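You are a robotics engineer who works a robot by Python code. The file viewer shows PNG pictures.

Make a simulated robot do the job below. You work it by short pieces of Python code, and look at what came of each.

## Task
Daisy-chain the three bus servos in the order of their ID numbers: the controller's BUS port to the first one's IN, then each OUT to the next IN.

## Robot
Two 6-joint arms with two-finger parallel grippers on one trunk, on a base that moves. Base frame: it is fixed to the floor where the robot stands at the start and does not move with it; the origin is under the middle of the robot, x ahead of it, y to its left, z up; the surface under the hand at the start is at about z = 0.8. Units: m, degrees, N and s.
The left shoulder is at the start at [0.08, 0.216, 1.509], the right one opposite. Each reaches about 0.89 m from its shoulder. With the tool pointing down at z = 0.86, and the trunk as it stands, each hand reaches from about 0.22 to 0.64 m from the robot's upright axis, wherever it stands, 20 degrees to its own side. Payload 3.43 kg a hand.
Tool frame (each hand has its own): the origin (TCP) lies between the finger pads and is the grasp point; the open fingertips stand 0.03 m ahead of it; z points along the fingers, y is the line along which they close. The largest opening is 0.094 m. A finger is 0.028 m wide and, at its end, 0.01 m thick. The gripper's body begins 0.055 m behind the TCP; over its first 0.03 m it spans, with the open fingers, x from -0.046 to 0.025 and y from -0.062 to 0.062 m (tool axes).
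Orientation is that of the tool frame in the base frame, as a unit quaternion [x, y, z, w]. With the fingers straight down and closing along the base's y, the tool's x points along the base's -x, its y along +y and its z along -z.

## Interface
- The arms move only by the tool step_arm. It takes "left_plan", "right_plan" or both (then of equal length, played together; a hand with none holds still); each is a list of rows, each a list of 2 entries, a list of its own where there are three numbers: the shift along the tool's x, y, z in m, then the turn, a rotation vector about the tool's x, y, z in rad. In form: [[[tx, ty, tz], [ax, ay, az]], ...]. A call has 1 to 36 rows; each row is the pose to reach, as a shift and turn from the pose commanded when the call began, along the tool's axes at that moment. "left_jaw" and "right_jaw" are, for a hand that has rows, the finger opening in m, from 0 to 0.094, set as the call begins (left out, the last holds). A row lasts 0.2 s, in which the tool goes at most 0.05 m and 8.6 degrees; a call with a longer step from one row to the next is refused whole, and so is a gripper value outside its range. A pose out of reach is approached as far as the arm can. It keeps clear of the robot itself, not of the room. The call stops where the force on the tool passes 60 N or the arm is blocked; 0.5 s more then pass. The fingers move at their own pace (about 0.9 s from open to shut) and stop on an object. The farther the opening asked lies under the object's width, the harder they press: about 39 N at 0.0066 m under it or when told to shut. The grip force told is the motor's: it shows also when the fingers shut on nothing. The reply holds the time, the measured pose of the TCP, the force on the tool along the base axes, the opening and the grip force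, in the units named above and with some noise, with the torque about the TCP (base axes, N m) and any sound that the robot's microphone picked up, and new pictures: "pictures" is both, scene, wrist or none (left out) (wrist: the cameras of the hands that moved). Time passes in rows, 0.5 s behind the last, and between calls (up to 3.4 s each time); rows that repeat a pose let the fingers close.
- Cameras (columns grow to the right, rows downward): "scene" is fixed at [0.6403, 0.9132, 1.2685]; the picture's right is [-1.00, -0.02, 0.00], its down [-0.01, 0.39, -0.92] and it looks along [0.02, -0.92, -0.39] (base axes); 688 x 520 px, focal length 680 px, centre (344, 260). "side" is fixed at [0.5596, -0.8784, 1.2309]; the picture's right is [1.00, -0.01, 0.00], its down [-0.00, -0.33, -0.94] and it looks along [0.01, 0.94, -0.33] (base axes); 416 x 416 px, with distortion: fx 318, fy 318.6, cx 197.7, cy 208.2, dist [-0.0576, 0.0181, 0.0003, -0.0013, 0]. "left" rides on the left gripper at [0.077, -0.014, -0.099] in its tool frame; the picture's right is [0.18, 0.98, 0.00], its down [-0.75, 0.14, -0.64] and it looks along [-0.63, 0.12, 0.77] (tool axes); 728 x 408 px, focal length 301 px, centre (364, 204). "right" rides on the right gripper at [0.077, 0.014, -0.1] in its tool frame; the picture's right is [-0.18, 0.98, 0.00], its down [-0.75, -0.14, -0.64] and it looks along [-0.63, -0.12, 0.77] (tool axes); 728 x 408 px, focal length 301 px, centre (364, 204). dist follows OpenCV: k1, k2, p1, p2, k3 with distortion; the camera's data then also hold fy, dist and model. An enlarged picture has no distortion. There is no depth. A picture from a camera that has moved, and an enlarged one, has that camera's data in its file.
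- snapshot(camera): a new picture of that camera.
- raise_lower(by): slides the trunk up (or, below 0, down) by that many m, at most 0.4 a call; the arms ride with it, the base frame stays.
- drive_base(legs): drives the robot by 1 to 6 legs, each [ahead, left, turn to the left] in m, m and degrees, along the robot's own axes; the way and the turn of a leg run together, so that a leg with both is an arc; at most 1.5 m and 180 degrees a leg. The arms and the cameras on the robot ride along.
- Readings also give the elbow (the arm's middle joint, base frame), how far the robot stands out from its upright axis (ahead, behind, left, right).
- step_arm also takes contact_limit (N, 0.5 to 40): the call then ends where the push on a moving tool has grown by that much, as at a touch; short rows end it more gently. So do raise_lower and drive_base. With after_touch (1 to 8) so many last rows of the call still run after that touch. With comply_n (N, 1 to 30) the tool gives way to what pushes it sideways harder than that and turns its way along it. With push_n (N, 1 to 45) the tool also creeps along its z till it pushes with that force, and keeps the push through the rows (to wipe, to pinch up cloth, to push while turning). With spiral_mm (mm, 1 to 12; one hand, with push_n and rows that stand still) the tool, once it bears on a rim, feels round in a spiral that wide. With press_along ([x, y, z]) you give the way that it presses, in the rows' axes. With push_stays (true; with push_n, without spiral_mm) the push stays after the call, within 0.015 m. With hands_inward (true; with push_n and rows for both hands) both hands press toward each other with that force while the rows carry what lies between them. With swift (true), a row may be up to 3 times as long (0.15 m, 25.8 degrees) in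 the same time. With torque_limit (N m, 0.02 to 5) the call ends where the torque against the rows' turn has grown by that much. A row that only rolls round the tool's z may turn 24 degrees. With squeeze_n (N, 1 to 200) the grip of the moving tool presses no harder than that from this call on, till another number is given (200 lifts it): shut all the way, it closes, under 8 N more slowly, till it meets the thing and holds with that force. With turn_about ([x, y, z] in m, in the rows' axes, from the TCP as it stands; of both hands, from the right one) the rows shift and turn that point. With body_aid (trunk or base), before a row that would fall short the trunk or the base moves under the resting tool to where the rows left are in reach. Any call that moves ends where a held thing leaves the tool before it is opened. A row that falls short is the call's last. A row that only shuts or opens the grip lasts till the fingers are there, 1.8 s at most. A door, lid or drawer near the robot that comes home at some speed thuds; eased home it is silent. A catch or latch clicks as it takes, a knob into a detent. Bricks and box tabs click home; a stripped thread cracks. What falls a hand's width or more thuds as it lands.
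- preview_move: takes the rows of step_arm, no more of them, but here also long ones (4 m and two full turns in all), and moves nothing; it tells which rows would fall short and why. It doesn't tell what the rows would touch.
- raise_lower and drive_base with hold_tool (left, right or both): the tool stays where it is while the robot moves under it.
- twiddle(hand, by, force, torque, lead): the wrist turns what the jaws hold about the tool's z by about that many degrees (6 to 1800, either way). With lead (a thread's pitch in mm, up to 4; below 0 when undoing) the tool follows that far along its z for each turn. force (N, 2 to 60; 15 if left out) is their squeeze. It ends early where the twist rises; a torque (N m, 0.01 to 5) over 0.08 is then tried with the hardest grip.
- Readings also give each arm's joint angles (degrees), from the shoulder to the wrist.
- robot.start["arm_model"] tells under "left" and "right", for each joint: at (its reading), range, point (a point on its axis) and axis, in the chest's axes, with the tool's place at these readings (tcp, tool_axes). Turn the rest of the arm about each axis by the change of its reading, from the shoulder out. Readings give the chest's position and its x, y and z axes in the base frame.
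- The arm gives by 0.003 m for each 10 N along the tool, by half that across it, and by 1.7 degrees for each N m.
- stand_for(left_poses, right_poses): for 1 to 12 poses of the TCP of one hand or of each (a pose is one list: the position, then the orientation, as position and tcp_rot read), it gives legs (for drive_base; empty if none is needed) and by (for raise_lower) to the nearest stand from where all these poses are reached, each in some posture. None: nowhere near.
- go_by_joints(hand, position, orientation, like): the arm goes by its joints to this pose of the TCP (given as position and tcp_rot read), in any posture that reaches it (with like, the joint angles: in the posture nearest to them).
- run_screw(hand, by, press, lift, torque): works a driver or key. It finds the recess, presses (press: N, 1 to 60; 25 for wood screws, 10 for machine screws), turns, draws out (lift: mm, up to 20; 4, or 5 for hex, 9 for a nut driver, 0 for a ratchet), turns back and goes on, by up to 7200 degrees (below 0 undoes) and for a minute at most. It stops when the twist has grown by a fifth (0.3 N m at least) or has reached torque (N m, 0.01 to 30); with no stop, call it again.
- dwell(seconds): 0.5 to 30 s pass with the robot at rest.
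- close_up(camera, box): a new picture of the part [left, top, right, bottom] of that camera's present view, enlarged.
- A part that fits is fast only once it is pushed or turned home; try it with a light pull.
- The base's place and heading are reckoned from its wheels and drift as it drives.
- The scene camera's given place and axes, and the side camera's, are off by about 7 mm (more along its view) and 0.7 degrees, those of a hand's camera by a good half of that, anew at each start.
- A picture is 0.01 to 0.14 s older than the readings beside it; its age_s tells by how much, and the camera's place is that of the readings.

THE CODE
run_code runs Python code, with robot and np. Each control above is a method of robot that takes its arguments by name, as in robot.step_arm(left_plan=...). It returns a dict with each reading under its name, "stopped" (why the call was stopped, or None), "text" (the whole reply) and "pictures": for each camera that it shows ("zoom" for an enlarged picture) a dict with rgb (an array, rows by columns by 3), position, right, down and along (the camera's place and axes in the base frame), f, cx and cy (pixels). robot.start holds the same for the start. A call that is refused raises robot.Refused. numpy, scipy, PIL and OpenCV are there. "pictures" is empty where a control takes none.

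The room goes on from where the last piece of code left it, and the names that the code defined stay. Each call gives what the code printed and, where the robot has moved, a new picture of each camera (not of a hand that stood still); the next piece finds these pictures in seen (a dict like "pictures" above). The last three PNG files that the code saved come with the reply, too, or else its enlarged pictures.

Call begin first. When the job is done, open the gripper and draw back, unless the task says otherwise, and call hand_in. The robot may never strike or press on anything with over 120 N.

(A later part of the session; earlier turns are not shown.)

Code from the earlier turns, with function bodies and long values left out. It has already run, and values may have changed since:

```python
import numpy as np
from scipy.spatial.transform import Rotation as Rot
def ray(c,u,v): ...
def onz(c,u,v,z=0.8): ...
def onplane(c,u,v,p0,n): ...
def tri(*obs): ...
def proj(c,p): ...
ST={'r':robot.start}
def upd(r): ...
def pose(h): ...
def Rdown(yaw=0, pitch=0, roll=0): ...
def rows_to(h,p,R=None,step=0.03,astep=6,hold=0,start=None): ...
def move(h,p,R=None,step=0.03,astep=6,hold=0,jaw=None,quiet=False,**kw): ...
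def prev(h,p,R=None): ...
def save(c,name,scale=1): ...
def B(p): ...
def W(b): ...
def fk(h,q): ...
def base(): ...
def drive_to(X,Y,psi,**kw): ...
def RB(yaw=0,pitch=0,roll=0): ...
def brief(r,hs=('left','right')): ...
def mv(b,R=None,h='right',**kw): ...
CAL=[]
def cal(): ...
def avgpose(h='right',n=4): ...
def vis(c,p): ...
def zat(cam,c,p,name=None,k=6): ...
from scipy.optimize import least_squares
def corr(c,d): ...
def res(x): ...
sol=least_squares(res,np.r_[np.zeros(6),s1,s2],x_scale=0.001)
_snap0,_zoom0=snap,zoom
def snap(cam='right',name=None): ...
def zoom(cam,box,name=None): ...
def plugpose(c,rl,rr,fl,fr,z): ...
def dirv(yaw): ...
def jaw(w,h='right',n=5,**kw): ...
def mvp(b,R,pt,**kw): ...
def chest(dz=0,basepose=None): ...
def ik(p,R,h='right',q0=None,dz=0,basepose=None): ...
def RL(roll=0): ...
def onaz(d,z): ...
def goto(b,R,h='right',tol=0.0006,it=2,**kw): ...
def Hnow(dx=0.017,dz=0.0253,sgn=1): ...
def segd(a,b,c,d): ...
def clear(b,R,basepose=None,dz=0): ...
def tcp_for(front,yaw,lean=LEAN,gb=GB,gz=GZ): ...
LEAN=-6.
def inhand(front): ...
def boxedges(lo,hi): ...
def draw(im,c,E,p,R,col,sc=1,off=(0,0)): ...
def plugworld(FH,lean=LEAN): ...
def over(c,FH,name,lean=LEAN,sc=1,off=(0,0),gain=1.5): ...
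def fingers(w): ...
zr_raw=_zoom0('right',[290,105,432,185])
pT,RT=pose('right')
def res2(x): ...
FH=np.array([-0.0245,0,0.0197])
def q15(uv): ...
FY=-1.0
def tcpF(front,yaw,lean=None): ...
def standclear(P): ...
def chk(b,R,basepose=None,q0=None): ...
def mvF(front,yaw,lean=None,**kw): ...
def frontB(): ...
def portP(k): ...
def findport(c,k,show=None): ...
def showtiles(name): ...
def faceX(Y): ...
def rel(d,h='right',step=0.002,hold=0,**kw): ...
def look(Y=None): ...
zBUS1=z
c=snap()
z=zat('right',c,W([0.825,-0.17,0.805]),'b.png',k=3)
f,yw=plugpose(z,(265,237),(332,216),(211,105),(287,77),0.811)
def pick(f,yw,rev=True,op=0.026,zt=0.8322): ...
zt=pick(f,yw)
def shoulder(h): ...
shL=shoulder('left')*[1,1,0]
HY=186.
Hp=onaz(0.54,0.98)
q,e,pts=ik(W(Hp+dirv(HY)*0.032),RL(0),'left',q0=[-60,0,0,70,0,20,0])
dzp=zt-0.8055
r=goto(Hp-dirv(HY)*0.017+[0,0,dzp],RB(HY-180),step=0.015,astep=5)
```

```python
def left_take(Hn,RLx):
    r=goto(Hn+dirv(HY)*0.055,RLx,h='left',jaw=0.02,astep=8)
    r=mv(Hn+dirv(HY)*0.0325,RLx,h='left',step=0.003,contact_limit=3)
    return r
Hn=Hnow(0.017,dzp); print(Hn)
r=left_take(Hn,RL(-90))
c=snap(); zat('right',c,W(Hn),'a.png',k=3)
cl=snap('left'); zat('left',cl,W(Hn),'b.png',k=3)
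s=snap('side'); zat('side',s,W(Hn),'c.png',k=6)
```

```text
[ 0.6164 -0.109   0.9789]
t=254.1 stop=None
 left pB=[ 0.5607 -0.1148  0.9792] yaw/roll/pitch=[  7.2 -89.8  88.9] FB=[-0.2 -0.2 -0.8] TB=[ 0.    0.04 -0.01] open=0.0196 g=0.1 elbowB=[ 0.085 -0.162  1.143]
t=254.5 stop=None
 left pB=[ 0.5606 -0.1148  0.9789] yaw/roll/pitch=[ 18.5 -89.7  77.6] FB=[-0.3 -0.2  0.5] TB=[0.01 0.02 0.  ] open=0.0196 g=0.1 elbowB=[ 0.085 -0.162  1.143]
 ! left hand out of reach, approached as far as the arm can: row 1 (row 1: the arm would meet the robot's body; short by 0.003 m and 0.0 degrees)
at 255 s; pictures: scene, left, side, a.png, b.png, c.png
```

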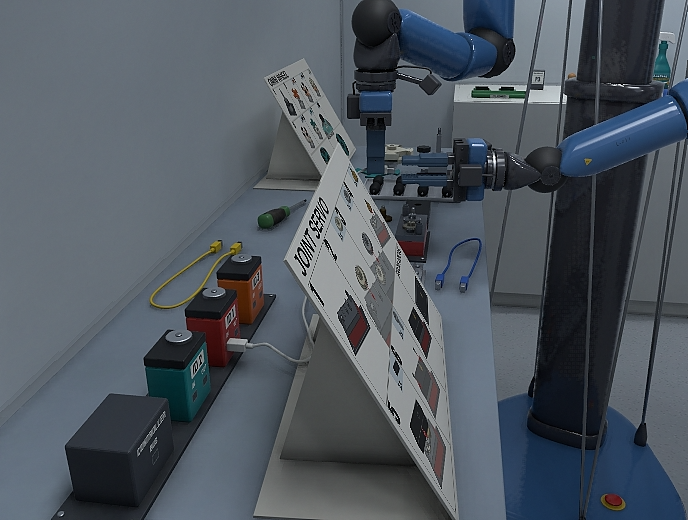

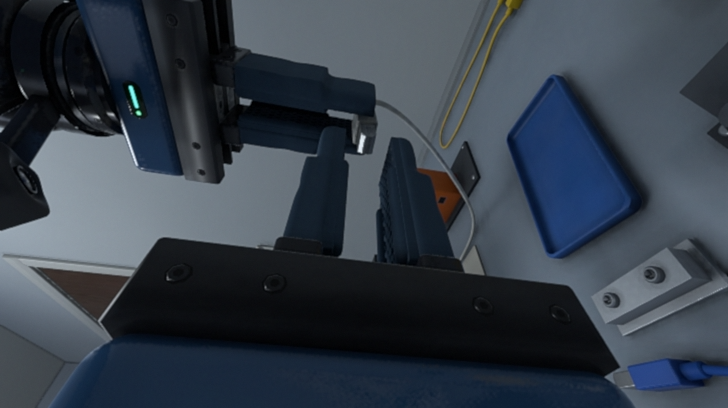

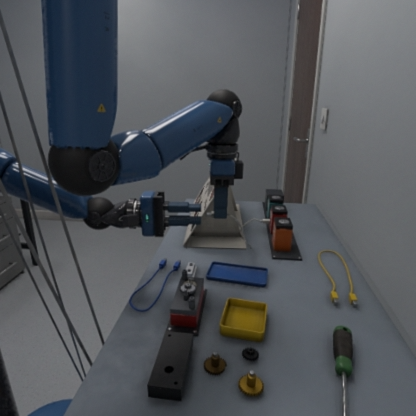

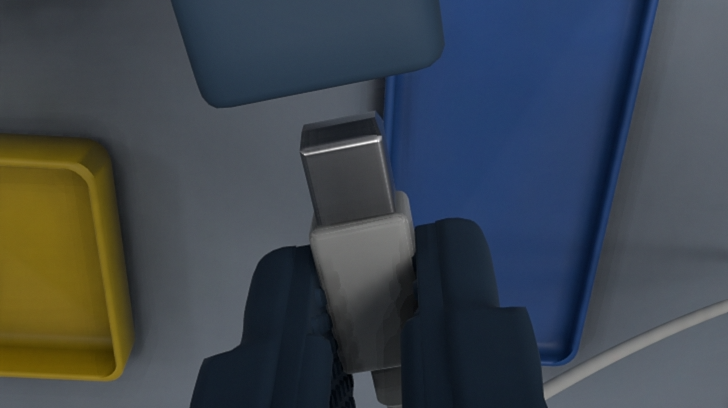

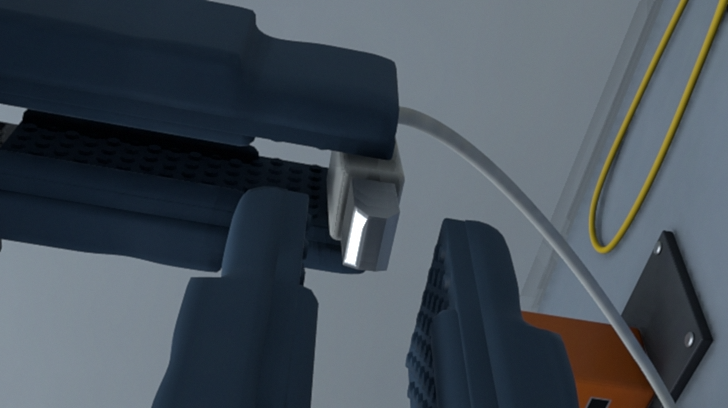

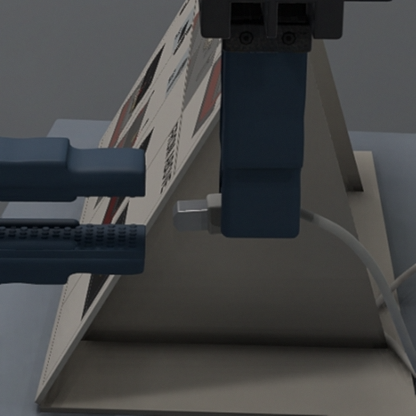

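```python
pl=B(pose('left')[0]); pr=B(pose('right')[0])
print('left fwd'); prev('left',W(pl+dirv(6)*0.025),RL(-90))
print('left fwd +Y'); prev('left',W(pl+dirv(6)*0.025+[0,0.03,0]),RL(-90))
print('left fwd lower'); prev('left',W(pl+dirv(6)*0.025+[0,0,-0.03]),RL(-90))
print('right toward left'); prev('right',W(pr-dirv(6)*0.025),RB(6))
```

```text
left fwd
left hand would fall short: row 1 (row 1: the arm would meet the robot's body; short by 0.025 m and 0.0 degrees; no clear posture reaches the last pose from here; it does with the base -0.071 m ahead and -0.071 to the left; it does with the tool turned by [0.0, 0.0, -15.0] degrees about the base axes; with body_aid the robot looks for a place from which the rows are in reach)
left fwd +Y
every row is in reach
left fwd lower
left hand would fall short: row 1 (row 1: the arm would meet the robot's body; short by 0.039 m and 0.0 degrees; no clear posture reaches the last pose from here; it does with the base -0.071 m ahead and -0.071 to the left; it does with the tool turned by [0.0, 11.0, -11.0] degrees about the base axes; with body_aid the robot looks for a place from which the rows are in reach)
right toward left
every row is in reach
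at 255 s; pictures: scene, side
```

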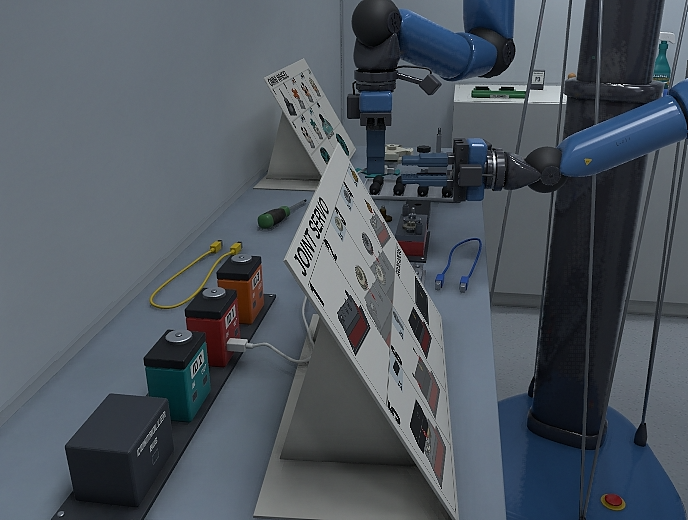

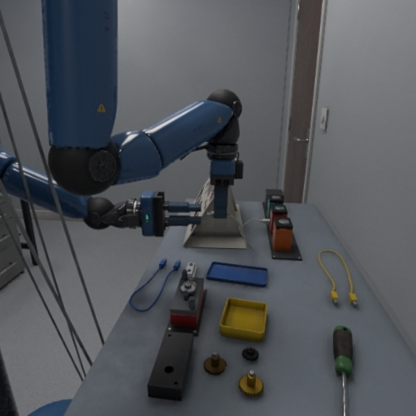

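```python
HY=189.5
Hp=onaz(0.545,0.98); print(Hp)
r=mv(onaz(0.46,0.98),RL(-90),h='left',step=0.02)
r=goto(Hp-dirv(HY)*0.017+[0,0,dzp],RB(HY-180),step=0.015)
Hn=Hnow(0.017,dzp)
r=left_take(Hn,RL(-90))
c=snap(); zat('right',c,W(Hn),'a.png',k=3)
s=snap('side'); zat('side',s,W(Hn),'c.png',k=6)
```

```text
[ 0.6172 -0.0754  0.98  ]
t=255.5 stop=None
 left pB=[ 0.5332 -0.0895  0.9812] yaw/roll/pitch=[-137.5  -89.6 -123.2] FB=[0.2 0.1 0.4] TB=[ 0.   -0.02 -0.02] open=0.0196 g=0.1 elbowB=[ 0.06  -0.168  1.141]
t=257.8 stop=None
 right pB=[ 0.6341 -0.0732  1.0058] yaw/roll/pitch=[ 9.3  0.1 -0.1] FB=[-0.8 -0.1  0.3] TB=[-0.02 -0.01  0.  ] open=0.0141 g=30.8 elbowB=[ 0.471 -0.34   1.142]
t=260.0 stop=None
 left pB=[ 0.5627 -0.085   0.9795] yaw/roll/pitch=[ 72.3 -89.7  27.1] FB=[-0.6 -0.7  0.5] TB=[-0.01 -0.02 -0.02] open=0.0196 g=0.0 elbowB=[ 0.088 -0.162  1.142]
t=261.9 stop=None
 left pB=[ 0.5833 -0.0809  0.979 ] yaw/roll/pitch=[-47.5 -89.6 146.8] FB=[-0.6 -0.2  0.4] TB=[-0.03 -0.01  0.01] open=0.0196 g=0.0 elbowB=[ 0.111 -0.157  1.143]
at 262 s; pictures: scene, right, left, side, a.png, c.png
```

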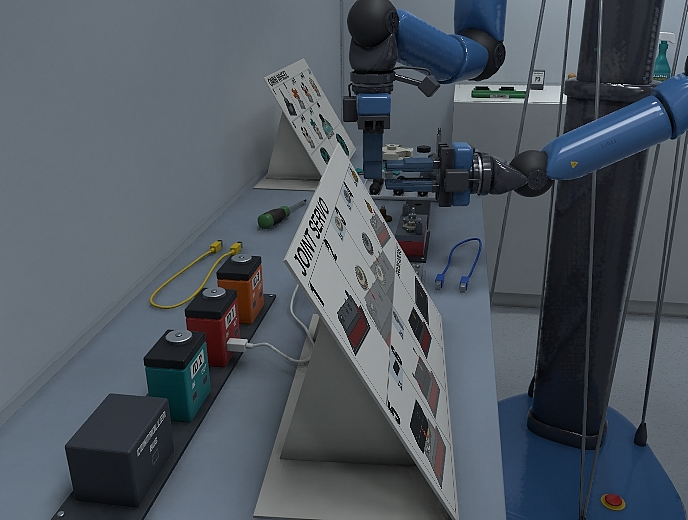

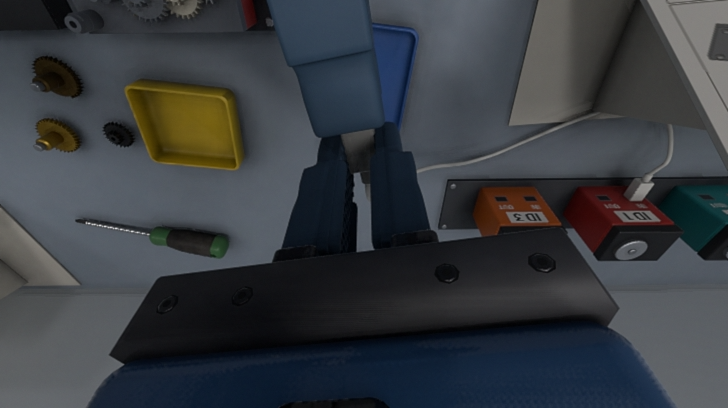

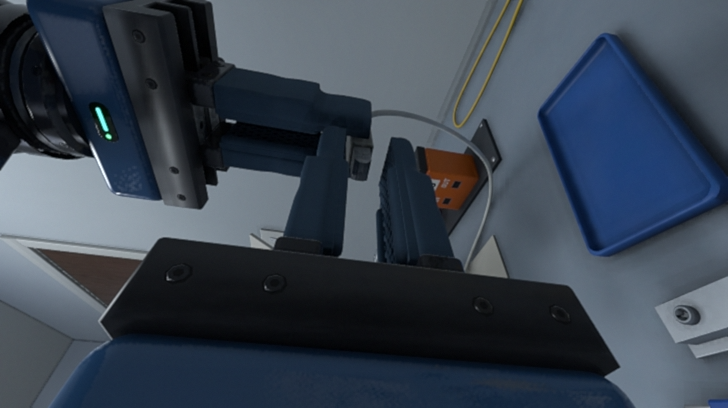

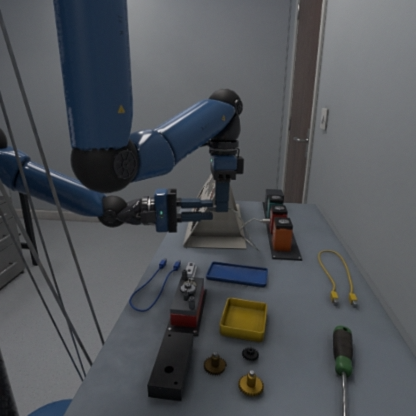

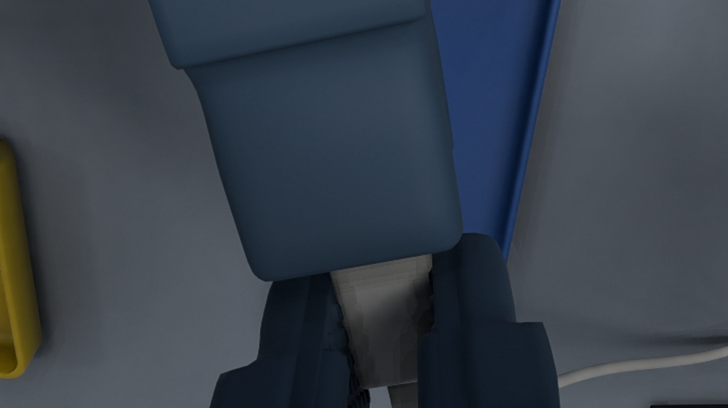

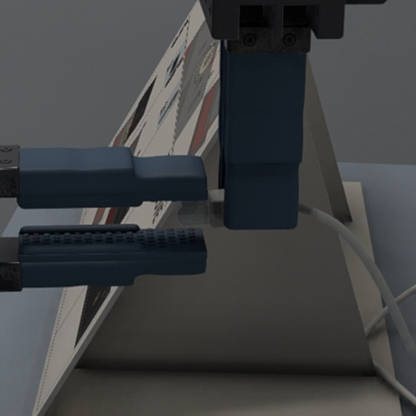

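```python
def swap(roll=0):
    r=jaw(0.0,'left',squeeze_n=30); brief(r,('right',))
    r=jaw(0.03,'right',n=3)
    pr,Rr=pose('right'); pr=B(pr)+[0,0,0.035]
    r=mv(pr,Rr)
    if roll:
        pl,Rl=pose('left'); r=move('left',pl,Rl*Rot.from_euler('z',roll,degrees=True),astep=8,hold=1)
    return pr
def turn_look(pr,turn=True):
    if turn: r=mv(pr,RB(HY-90),astep=8)
    r=mv(pr+dirv(HY)*-0.004,RB(HY),astep=8,hold=2)
    c=snap(); p,R=pose('left'); ax=B(p+R.apply([0,0,0.0325])); print('left axis point',ax)
    z=zat('right',c,W(ax-dirv(HY)*0.012),'a.png',k=4); return z,ax
pr=swap(); z,ax=turn_look(pr)
```

```text
t=263.7 stop=None
 left pB=[ 0.5833 -0.0807  0.9795] yaw/roll/pitch=[-54.6 -89.5 154. ] FB=[ 0.4 -0.6  2.2] TB=[ 0.07 -0.24  0.  ] open=0.0069 g=32.8 elbowB=[ 0.111 -0.157  1.143]
t=263.7 stop=None
 right pB=[ 0.635  -0.0717  1.0054] yaw/roll/pitch=[ 9.2  0.1 -0.5] FB=[-0.1  0.5 -2.4] TB=[-0.02  0.14 -0.02] open=0.0141 g=30.4 elbowB=[ 0.473 -0.336  1.144]
t=264.9 stop=None
 right pB=[ 0.6362 -0.0721  1.0076] yaw/roll/pitch=[9.2 0.1 0. ] FB=[-0.4  1.4  0.3] TB=[-0.01 -0.    0.  ] open=0.0299 g=0.0 elbowB=[ 0.473 -0.341  1.141]
t=265.9 stop=None
 right pB=[ 0.6337 -0.0724  1.0409] yaw/roll/pitch=[9.3 0.3 0.1] FB=[-0.1 -0.4 -0.4] TB=[-0.02 -0.01 -0.01] open=0.0299 g=0.0 elbowB=[ 0.474 -0.331  1.139]
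t=266.9 stop=None
 right pB=[ 0.635  -0.0713  1.0398] yaw/roll/pitch=[32.   0.2  0.2] FB=[-0.5  0.6 -0.6] TB=[-0.01  0.02  0.  ] open=0.0299 g=0.1 elbowB=[ 0.477 -0.33   1.143]
 ! right hand out of reach, approached as far as the arm can: row 4 (row 4: joint 5 at its end (1 is at the shoulder); short by 0.003 m and 8.0 degrees)
t=271.5 stop=None
 right pB=[ 0.6401 -0.0722  1.0408] yaw/roll/pitch=[-170.8   -0.2   -0.2] FB=[-0.6 -0.6 -0.2] TB=[-0.01  0.04  0.01] open=0.0299 g=0.0 elbowB=[ 0.477 -0.332  1.142]
left axis point [ 0.6154 -0.0759  0.9793]
at 271 s; pictures: scene, right, left, side, a.png
```

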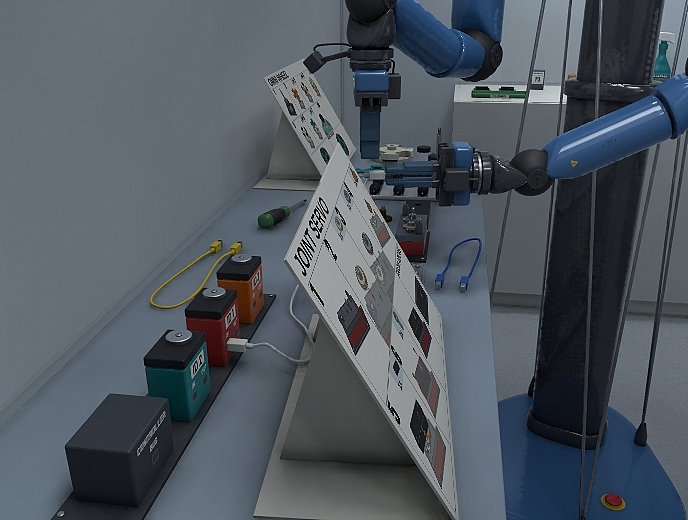

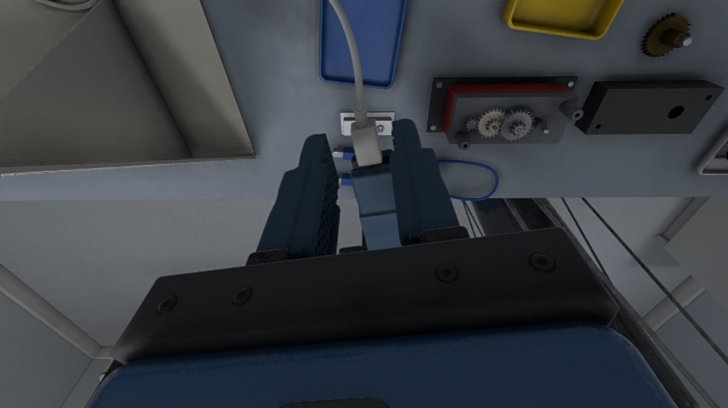

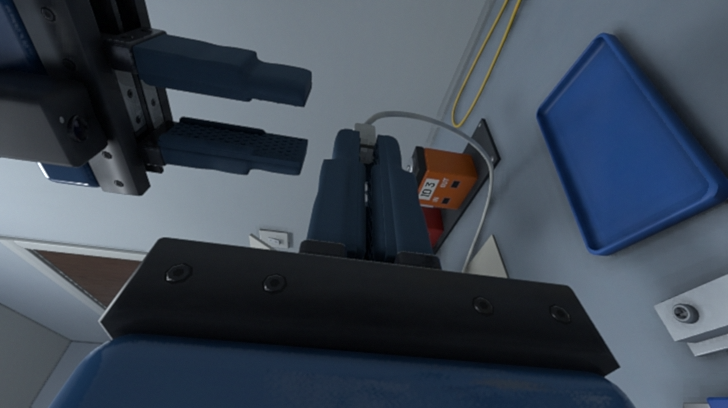

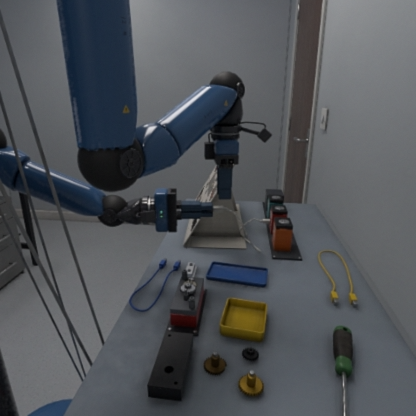

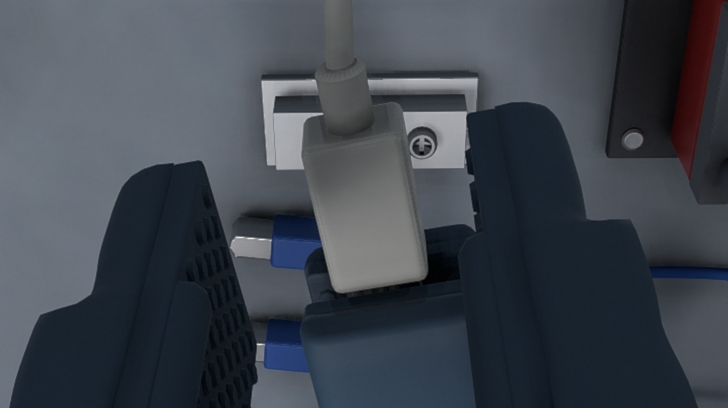

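```python
f1,y1=plugpose(z,(303,152),(405,135),(333,293),(428,278),ax[2]+0.0055)
def regrip(f1,ax,lean=LEAN):
    global FH
    front=np.array([f1[0],f1[1],ax[2]])
    T,R=tcp_for(front,HY,lean,0.0225,0.0235)
    r=goto(T+[0,0,0.018],R,jaw=0.026)
    r=mv(T,R,step=0.003,contact_limit=3)
    r=jaw(0.0,'right',squeeze_n=200); brief(r,('left',))
    front[2]=pose('left')[0][2]
    FH=inhand(front); print('front in hand',FH); FH[1]=0
    r=jaw(0.02,'left',n=3)
    pl,Rl=pose('left')
    r=mv(B(pl)+dirv(HY)*0.045,Rl,h='left',step=0.01,hold=1)
    zr2=zoom('right',[290,150,432,230]); over(zr2,FH,'a.png',sc=1.5,gain=1.5)
    s=snap('side'); zs=zat('side',s,plugworld(FH)[0],k=6); over(zs,FH,'c.png',sc=2)
regrip(f1,ax)
```

```text
front [ 0.6161 -0.0759  0.9848] len 0.0234 w 0.0145 0.0147 yaw -171.8
t=273.4 stop=None
 right pB=[ 0.6356 -0.0715  1.0201] yaw/roll/pitch=[-170.2    0.1   -5.8] FB=[-0.3  0.1  0.7] TB=[-0.02 -0.01 -0.02] open=0.0256 g=0.1 elbowB=[ 0.468 -0.345  1.139]
t=275.1 stop=None
 right pB=[ 0.6352 -0.0731  1.0019] yaw/roll/pitch=[-170.4    0.1   -6.4] FB=[-0.1 -0.2  0.3] TB=[-0.02 -0.01  0.04] open=0.0256 g=0.0 elbowB=[ 0.464 -0.355  1.142]
t=276.7 stop=None
 right pB=[ 0.6353 -0.0725  1.0016] yaw/roll/pitch=[-170.4   -0.    -6.4] FB=[-1.   1.9 -0.7] TB=[ 0.05  0.02 -0.06] open=0.0138 g=39.2 elbowB=[ 0.464 -0.355  1.142]
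t=276.7 stop=None
 left pB=[ 0.5849 -0.0828  0.9778] yaw/roll/pitch=[-36.2 -89.8 135.5] FB=[-0.1 -1.1 -0.5] TB=[-0.01 -0.03 -0.07] open=0.0068 g=32.3 elbowB=[ 0.115 -0.158  1.142]
front in hand [-0.022   0.0001  0.0215]
t=277.9 stop=None
 left pB=[ 0.585  -0.0809  0.9791] yaw/roll/pitch=[  9.  -89.8  90.7] FB=[0.2 0.  0.9] TB=[ 0.    0.   -0.03] open=0.0197 g=0.0 elbowB=[ 0.115 -0.158  1.142]
t=279.3 stop=None
 left pB=[ 0.5385 -0.0886  0.9793] yaw/roll/pitch=[ 54.  -89.8  45.7] FB=[ 0.4 -0.  -0.2] TB=[0.04 0.04 0.  ] open=0.0197 g=0.1 elbowB=[ 0.066 -0.166  1.145]
at 279 s; pictures: scene, right, left, side, a.png, c.png
```

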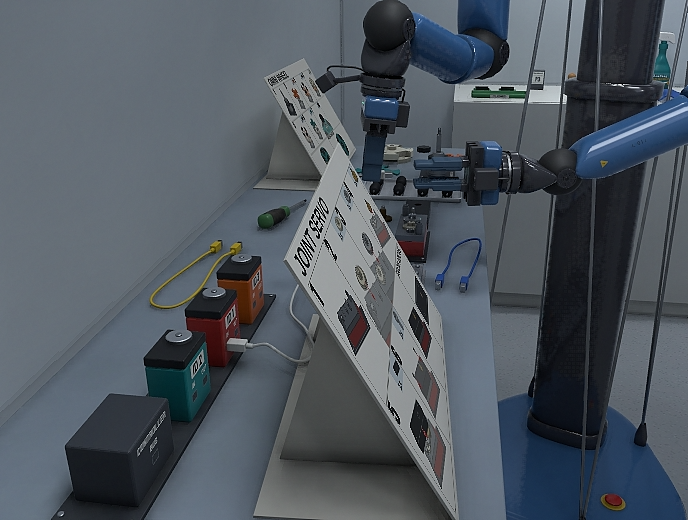

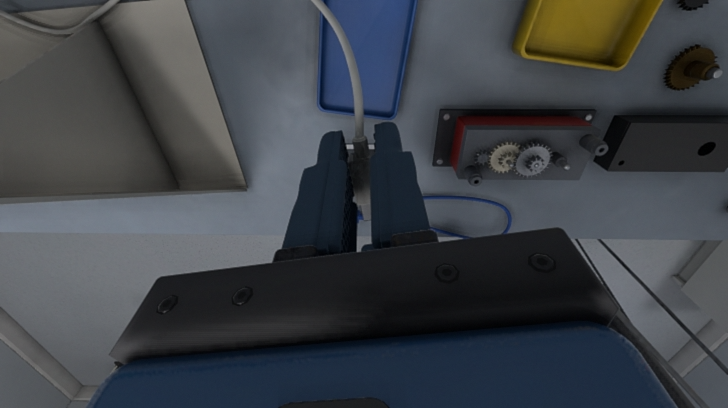

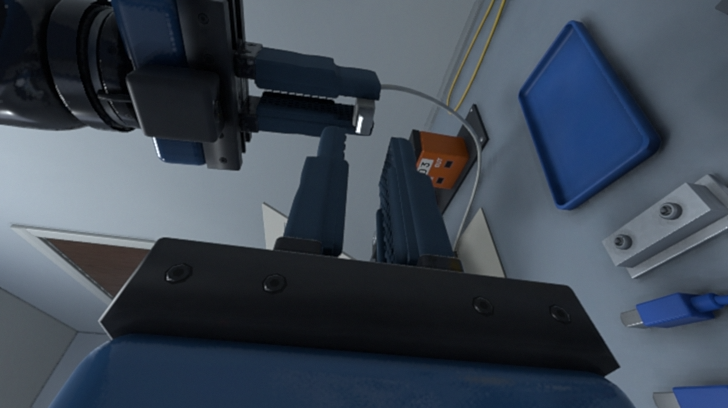

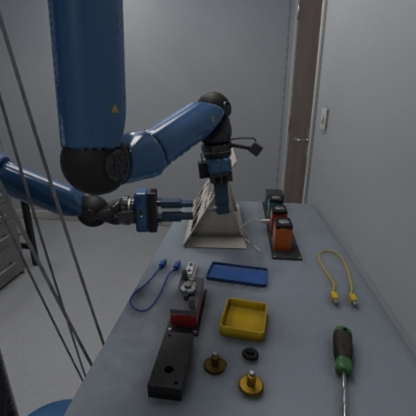

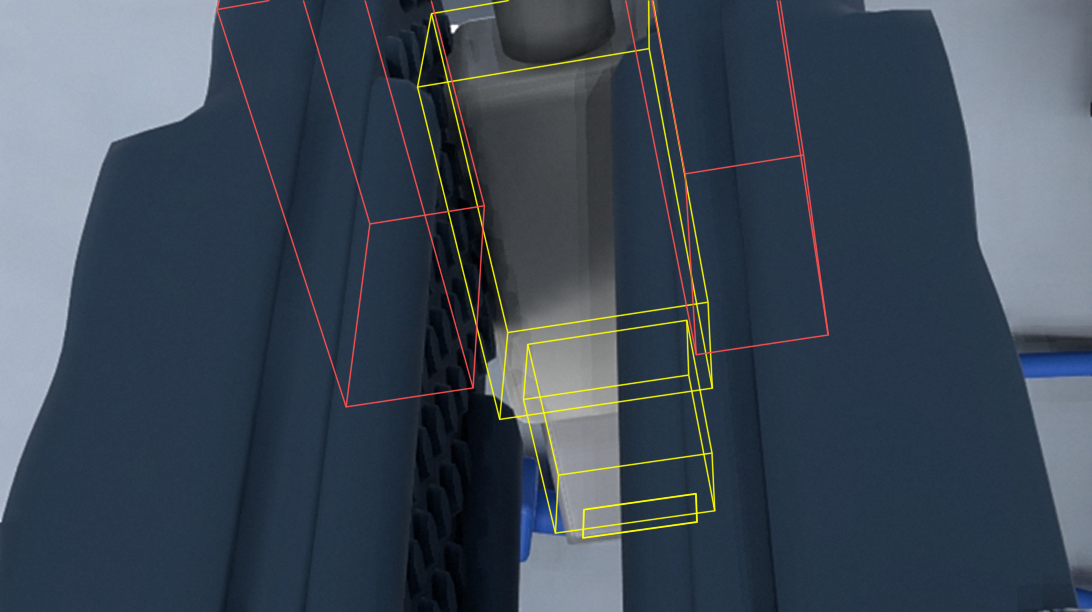

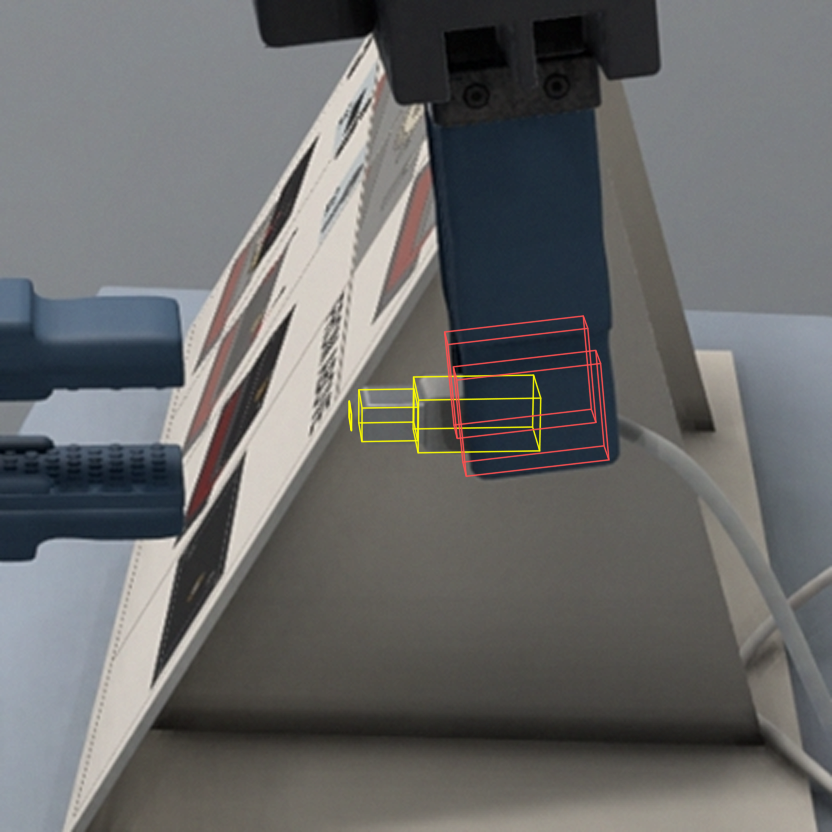

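```python
def camrel(c):
    p,R=pose('right'); Rc=np.array([c['right'],c['down'],c['along']]).T
    return R.inv().apply(c['position']-p), R.inv().as_matrix()@Rc
for i in range(3):
    c=_snap0('right'); a,b=camrel(c); print(a,b[:,2],B(pose('right')[0]))
    upd(robot.dwell(seconds=0.5))
for c in CAL[:3]:
    Rc=np.array([c['right'],c['down'],c['along']]).T; print(c['tR'].inv().apply(c['position']-c['tp']),(c['tR'].inv().as_matrix()@Rc)[:,2])
print(RT.inv().apply(zr_raw['position']-pT),RT.inv().apply(zr_raw['along']))
```

```text
[ 0.0778  0.015  -0.0995] [-0.6307 -0.116   0.7672] [ 0.6351 -0.073   1.0017]
[ 0.0778  0.015  -0.0994] [-0.6311 -0.1159  0.7671] [ 0.6354 -0.0729  1.0016]
[ 0.0779  0.015  -0.0994] [-0.6312 -0.116   0.767 ] [ 0.6355 -0.0729  1.0015]
[ 0.0759  0.0141 -0.1004] [-0.6318 -0.1191  0.766 ]
[ 0.0762  0.0133 -0.0998] [-0.6337 -0.118   0.7645]
[ 0.0773  0.0149 -0.0993] [-0.63   -0.1186  0.7676]
[ 0.0792  0.0138 -0.0987] [-0.63   -0.118   0.7676]
at 281 s; pictures: scene, side
```

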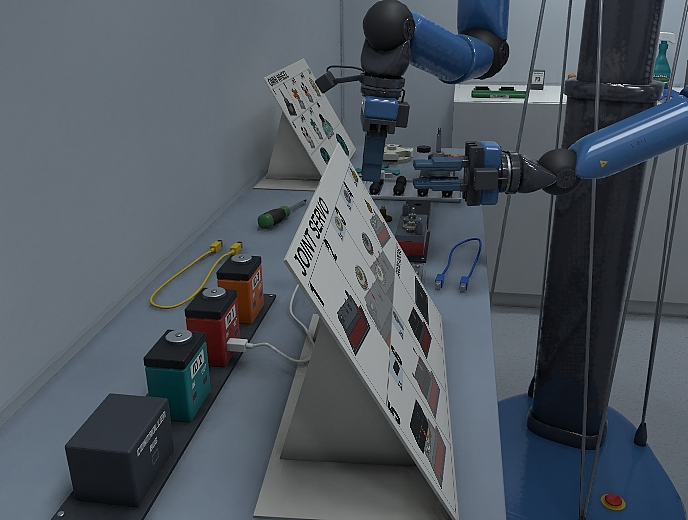

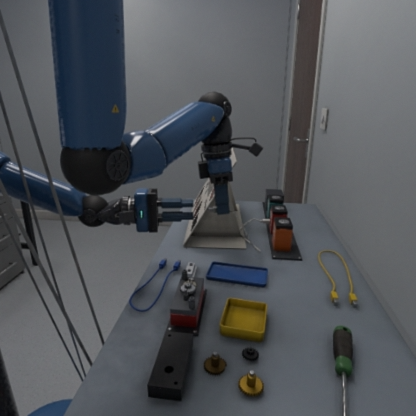

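```python
def mount(sg):
    al=np.array([-0.631,-0.118*sg,0.7667]); al/=np.linalg.norm(al); ri=np.array([-0.184*sg,0.983,0]); ri-=al*(ri@al); ri/=np.linalg.norm(ri)
    return np.array([0.0770,0.0143*sg,-0.0995]),np.array([ri,np.cross(al,ri),al]).T
MT={'right':mount(1),'left':mount(-1)}
def tcp_from(c,h='right'):
    Rc=np.array([c['right'],c['down'],c['along']]).T; t,M=MT[h]
    R=Rot.from_matrix(Rc@M.T); return c['position']-R.apply(t),R
_pose0=pose
PC={}
def pose(h):
    key=(h,id(ST['r']),ST['r']['t'])
    if key not in PC: PC[key]=tcp_from(_snap0(h),h)
    return PC[key]
for h in ('left','right'): print(h,B(pose(h)[0]),B(_pose0(h)[0]),np.degrees((pose(h)[1].inv()*_pose0(h)[1]).as_rotvec()))
pT,RT=tcp_from(zr_raw)
sol3=least_squares(res2,sol.x,x_scale=0.001)
print(sol3.x[:3],np.degrees(sol3.x[3:6]),B(sol3.x[6:9]),B(sol3.x[9:12])); rr=res2(sol3.x); print(rr[40:].round(2),np.std(rr[:40]))
DC=sol3.x[:6]
zr2=zoom('right',[290,115,432,230]); over(zr2,FH,'a.png',sc=1.8,gain=1.5)
cl=snap('left'); zl=zat('left',cl,plugworld(FH)[0],k=4); over(zl,FH,'b.png',sc=1.5)
```

```text
left [ 0.54   -0.0879  0.9782] [ 0.5402 -0.0873  0.979 ] [0.0615 0.0543 0.0772]
right [ 0.6364 -0.0737  1.0016] [ 0.6354 -0.0729  1.0015] [ 0.0624 -0.0131  0.1071]
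[0.0006 0.0014 0.002 ] [-0.1532 -0.2138  0.276 ] [0.7851 0.0378 0.808 ] [0.8546 0.037  0.8077]
[ 0.04  0.1   0.15 -0.11 -0.16  0.21 -0.01  0.03] 0.5780258358941498
at 281 s; pictures: a.png, b.png
```

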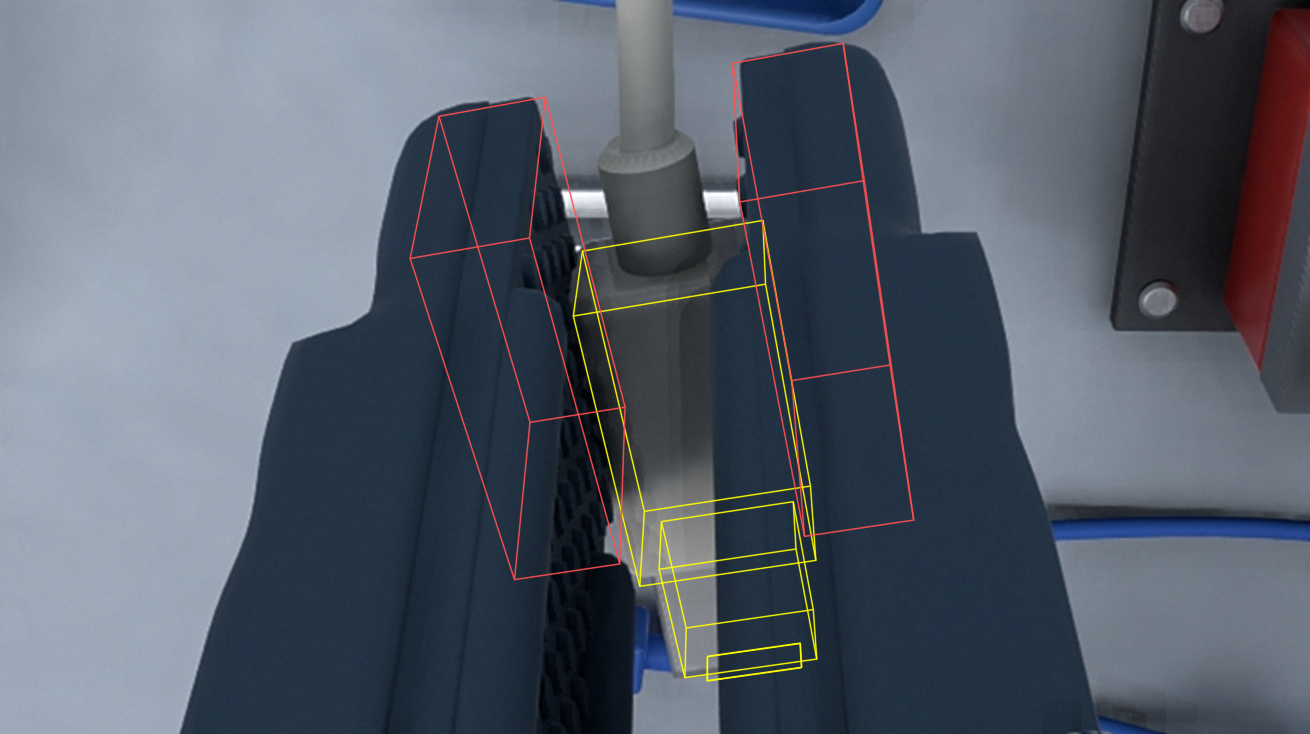

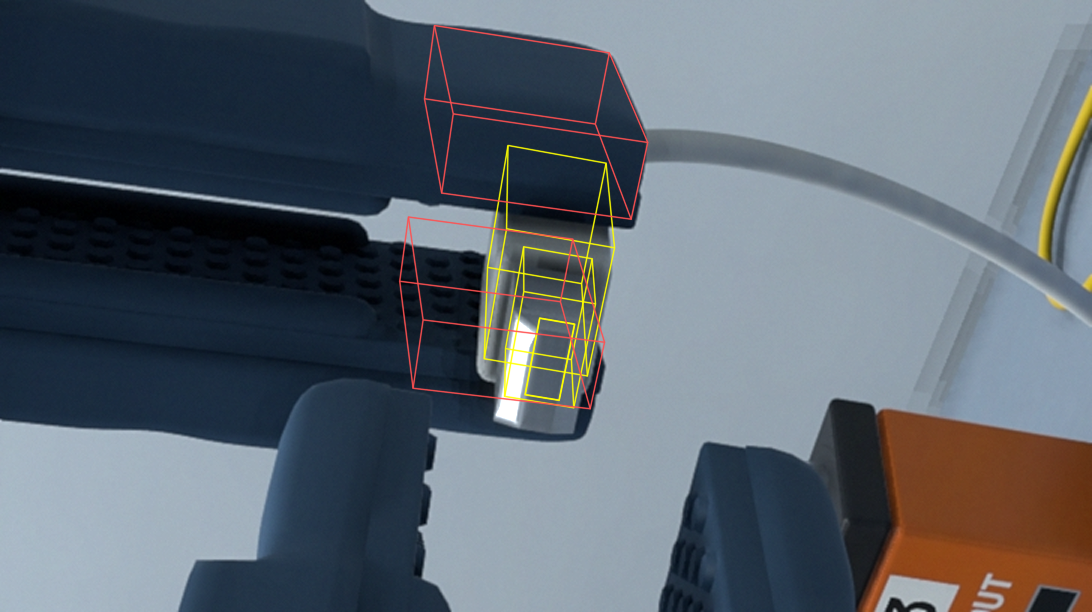

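```python
def left_az(az,d=0.44,roll=-90,z=0.98):
    sh=shoulder('left')*[1,1,0]; p,R=pose('left'); v=B(p)-sh; a0=np.degrees(np.arctan2(v[1],v[0]))
    n=int(np.ceil(abs(az-a0)/22))
    for a in np.linspace(a0,az,n+1)[1:]:
        r=mv(sh+dirv(a)*d+[0,0,z],RB(a,90)*Rot.from_euler('z',roll,degrees=True),h='left',quiet=True,astep=8)
    brief(r,('left',)); return r
r=left_az(78)
r=mvF([0.69,-0.05,0.965],130,step=0.015,astep=5)
r=mvF([0.76,-0.01,0.955],70,step=0.015,astep=5)
r=mvF([0.81,0.05,0.955],FY,step=0.015,astep=5)
r=drive_to(0.248,-0.16,68)
```

```text
t=286.6 stop=None
 left pB=[0.1702 0.2615 0.9777] yaw/roll/pitch=[102.2 -89.7  65.9] FB=[-0.3  0.2 -0.2] TB=[-0.02 -0.   -0.02] open=0.0197 g=0.1 elbowB=[ 0.069 -0.208  1.142]
t=289.3 stop=None
 right pB=[ 0.7025 -0.0645  0.9888] yaw/roll/pitch=[129.7  -0.1  -5.8] FB=[-0.9 -0.3 -0.2] TB=[-0.03  0.01  0.03] open=0.0138 g=38.9 elbowB=[ 0.5   -0.299  1.142]
t=292.3 stop=None
 right pB=[ 0.7542 -0.0283  0.9782] yaw/roll/pitch=[70.3  0.3 -6. ] FB=[-0.1  0.1  0. ] TB=[0.01 0.03 0.  ] open=0.0138 g=38.7 elbowB=[ 0.552 -0.248  1.158]
t=295.7 stop=None
 right pB=[0.7892 0.0524 0.9783] yaw/roll/pitch=[-0.9 -0.  -6. ] FB=[-0.3  0.7 -0.1] TB=[-0.    0.01 -0.05] open=0.0138 g=38.9 elbowB=[ 0.598 -0.191  1.19 ]
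drive None (array([ 0.2496, -0.1654]), np.float64(68.2))
at 298 s; pictures: scene, right, left, side
```

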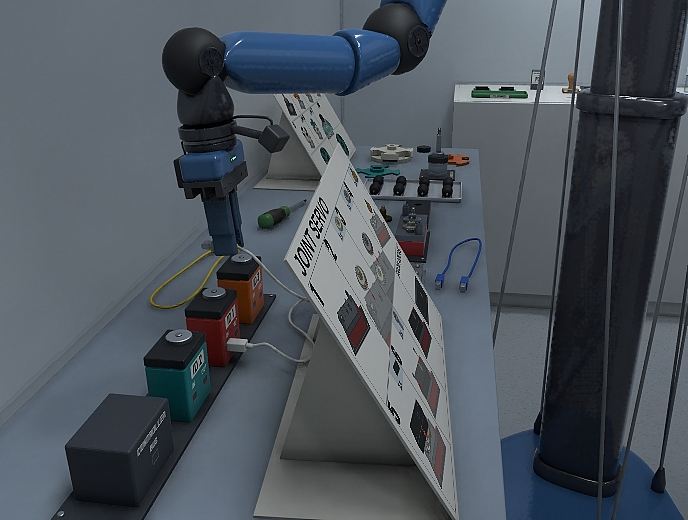

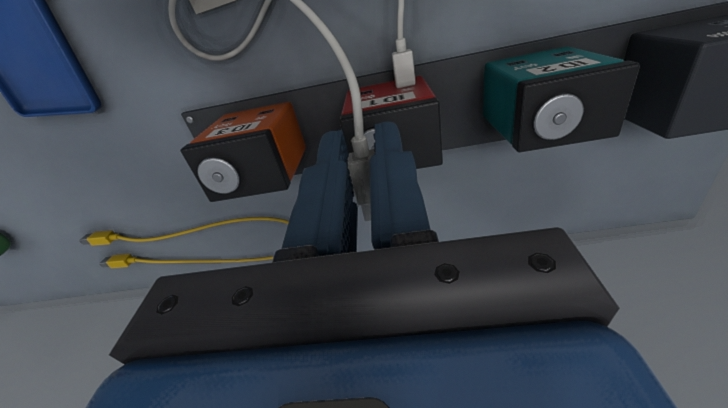

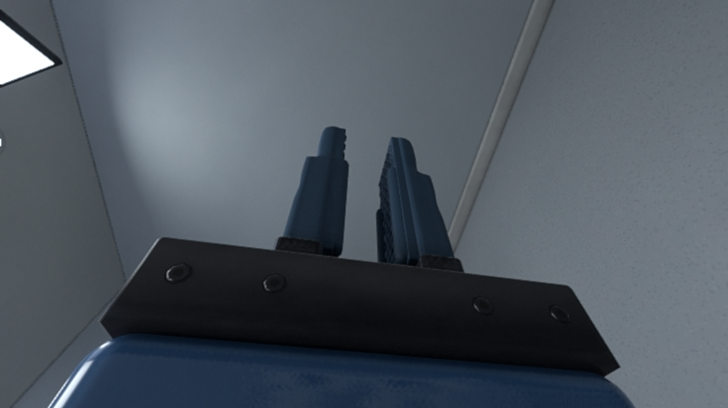

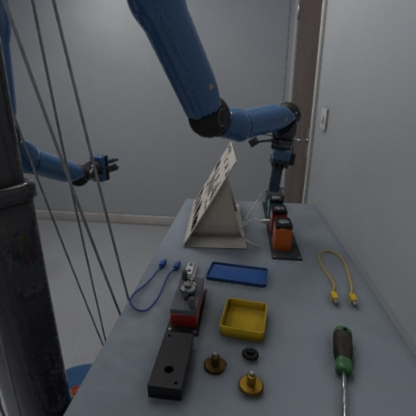

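```python
c=snap(); print('screw',B(onz(c,189,120,0.8078)))
r=drive_to(0.25,-0.04,68,contact_limit=3); brief(r,('right',)); snap('scene','a.png'); snap('right','b.png')
r=drive_to(0.25,0.075,68,contact_limit=3); brief(r,('right',)); print(frontB())
```

```text
screw [0.7831 0.0347 0.8078]
drive None (array([ 0.2477, -0.0405]), np.float64(68.3))
t=300.8 stop=None
 right pB=[0.7883 0.3309 0.9784] yaw/roll/pitch=[-1.1 -0.  -5.8] FB=[ 0.1 -0.7 -0.2] TB=[ 0.03 -0.05 -0.02] open=0.0138 g=39.0 elbowB=[0.6   0.088 1.189]
drive None (array([0.2485, 0.0735]), np.float64(68.0))
t=303.6 stop=None
 right pB=[0.7914 0.4437 0.9781] yaw/roll/pitch=[-1.1 -0.  -5.8] FB=[-0.3 -0.1  0.3] TB=[-0.01 -0.02  0.03] open=0.0138 g=38.6 elbowB=[0.6   0.2   1.193]
[0.8116 0.443  0.9556]
at 304 s; pictures: scene, right, left, side, a.png, b.png
```

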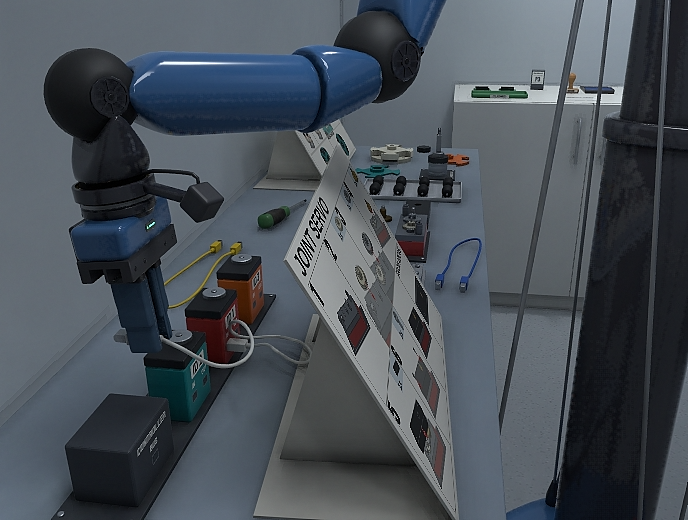

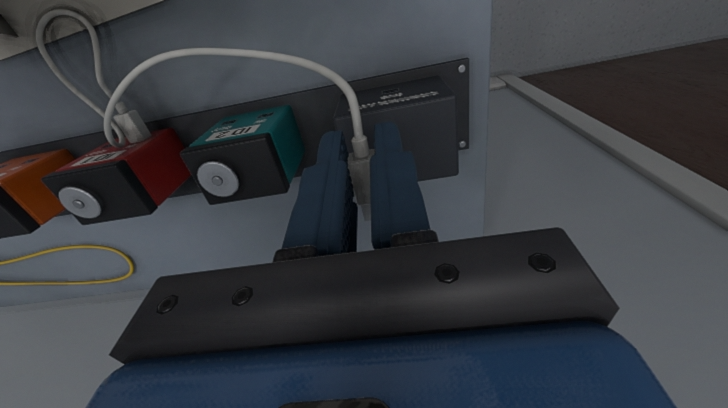

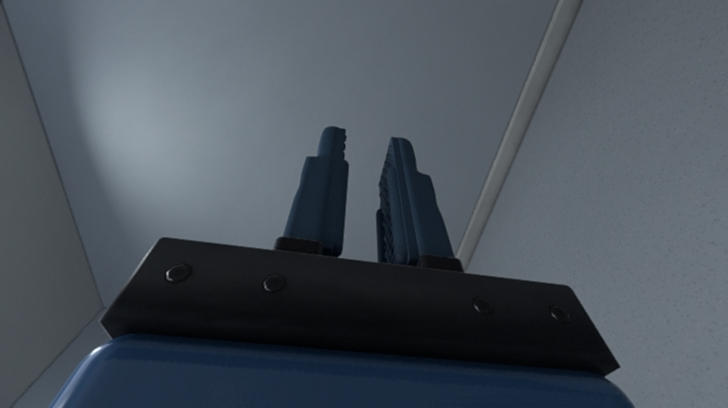

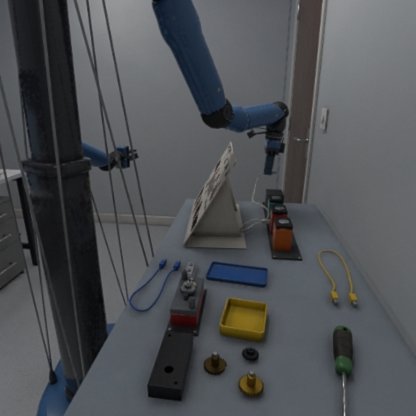

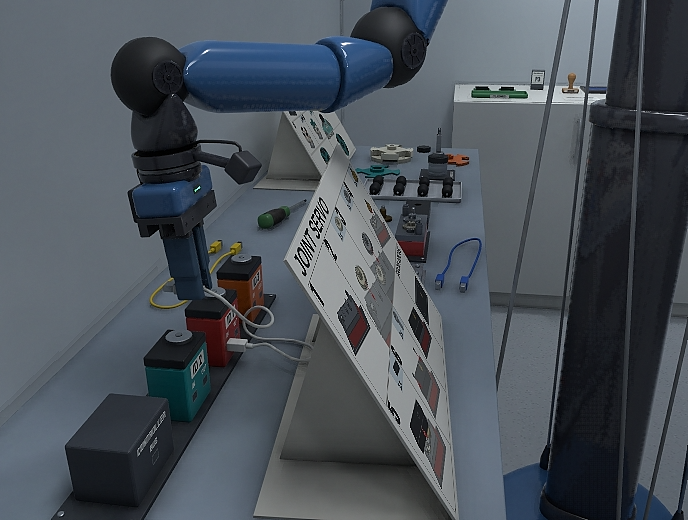

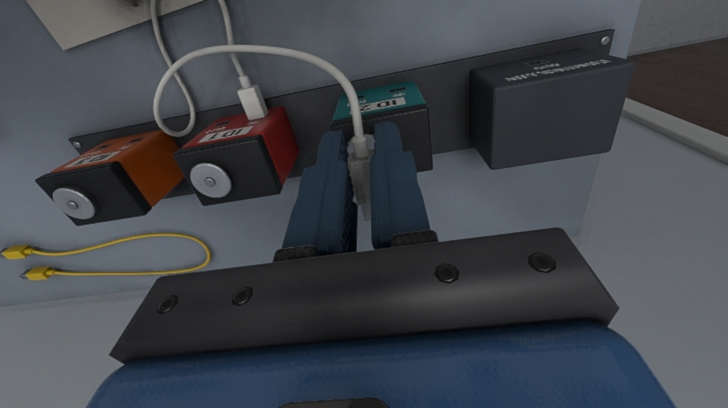

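```python
r=drive_to(0.248,0.135,68,contact_limit=3)
for fr in ([0.79,0.58,0.955],[0.78,0.61,0.955],[0.76,0.63,0.955]):
    print(fr,chk(*tcpF(fr,20)))
r=mvF([0.785,0.60,0.955],20,step=0.008,contact_limit=2.5,hold=2); print(frontB())
```

```text
drive None (array([0.2525, 0.1274]), np.float64(68.3))
[0.79, 0.58, 0.955] q3=53 err=0.0000 fore=0.082 elbow=0.119 cam=0.071
[0.78, 0.61, 0.955] q3=44 err=0.0000 fore=0.097 elbow=0.140 cam=0.091
[0.76, 0.63, 0.955] q3=40 err=0.0000 fore=0.101 elbow=0.151 cam=0.103
t=310.1 stop=None
 right pB=[0.7672 0.594  0.9762] yaw/roll/pitch=[20.3 -0.3 -6. ] FB=[ 0.  -0.9 -0.7] TB=[-0.02 -0.   -0.01] open=0.0138 g=39.2 elbowB=[0.616 0.337 1.244]
[0.7853 0.6022 0.9533]
at 310 s; pictures: scene, right, left, side
```

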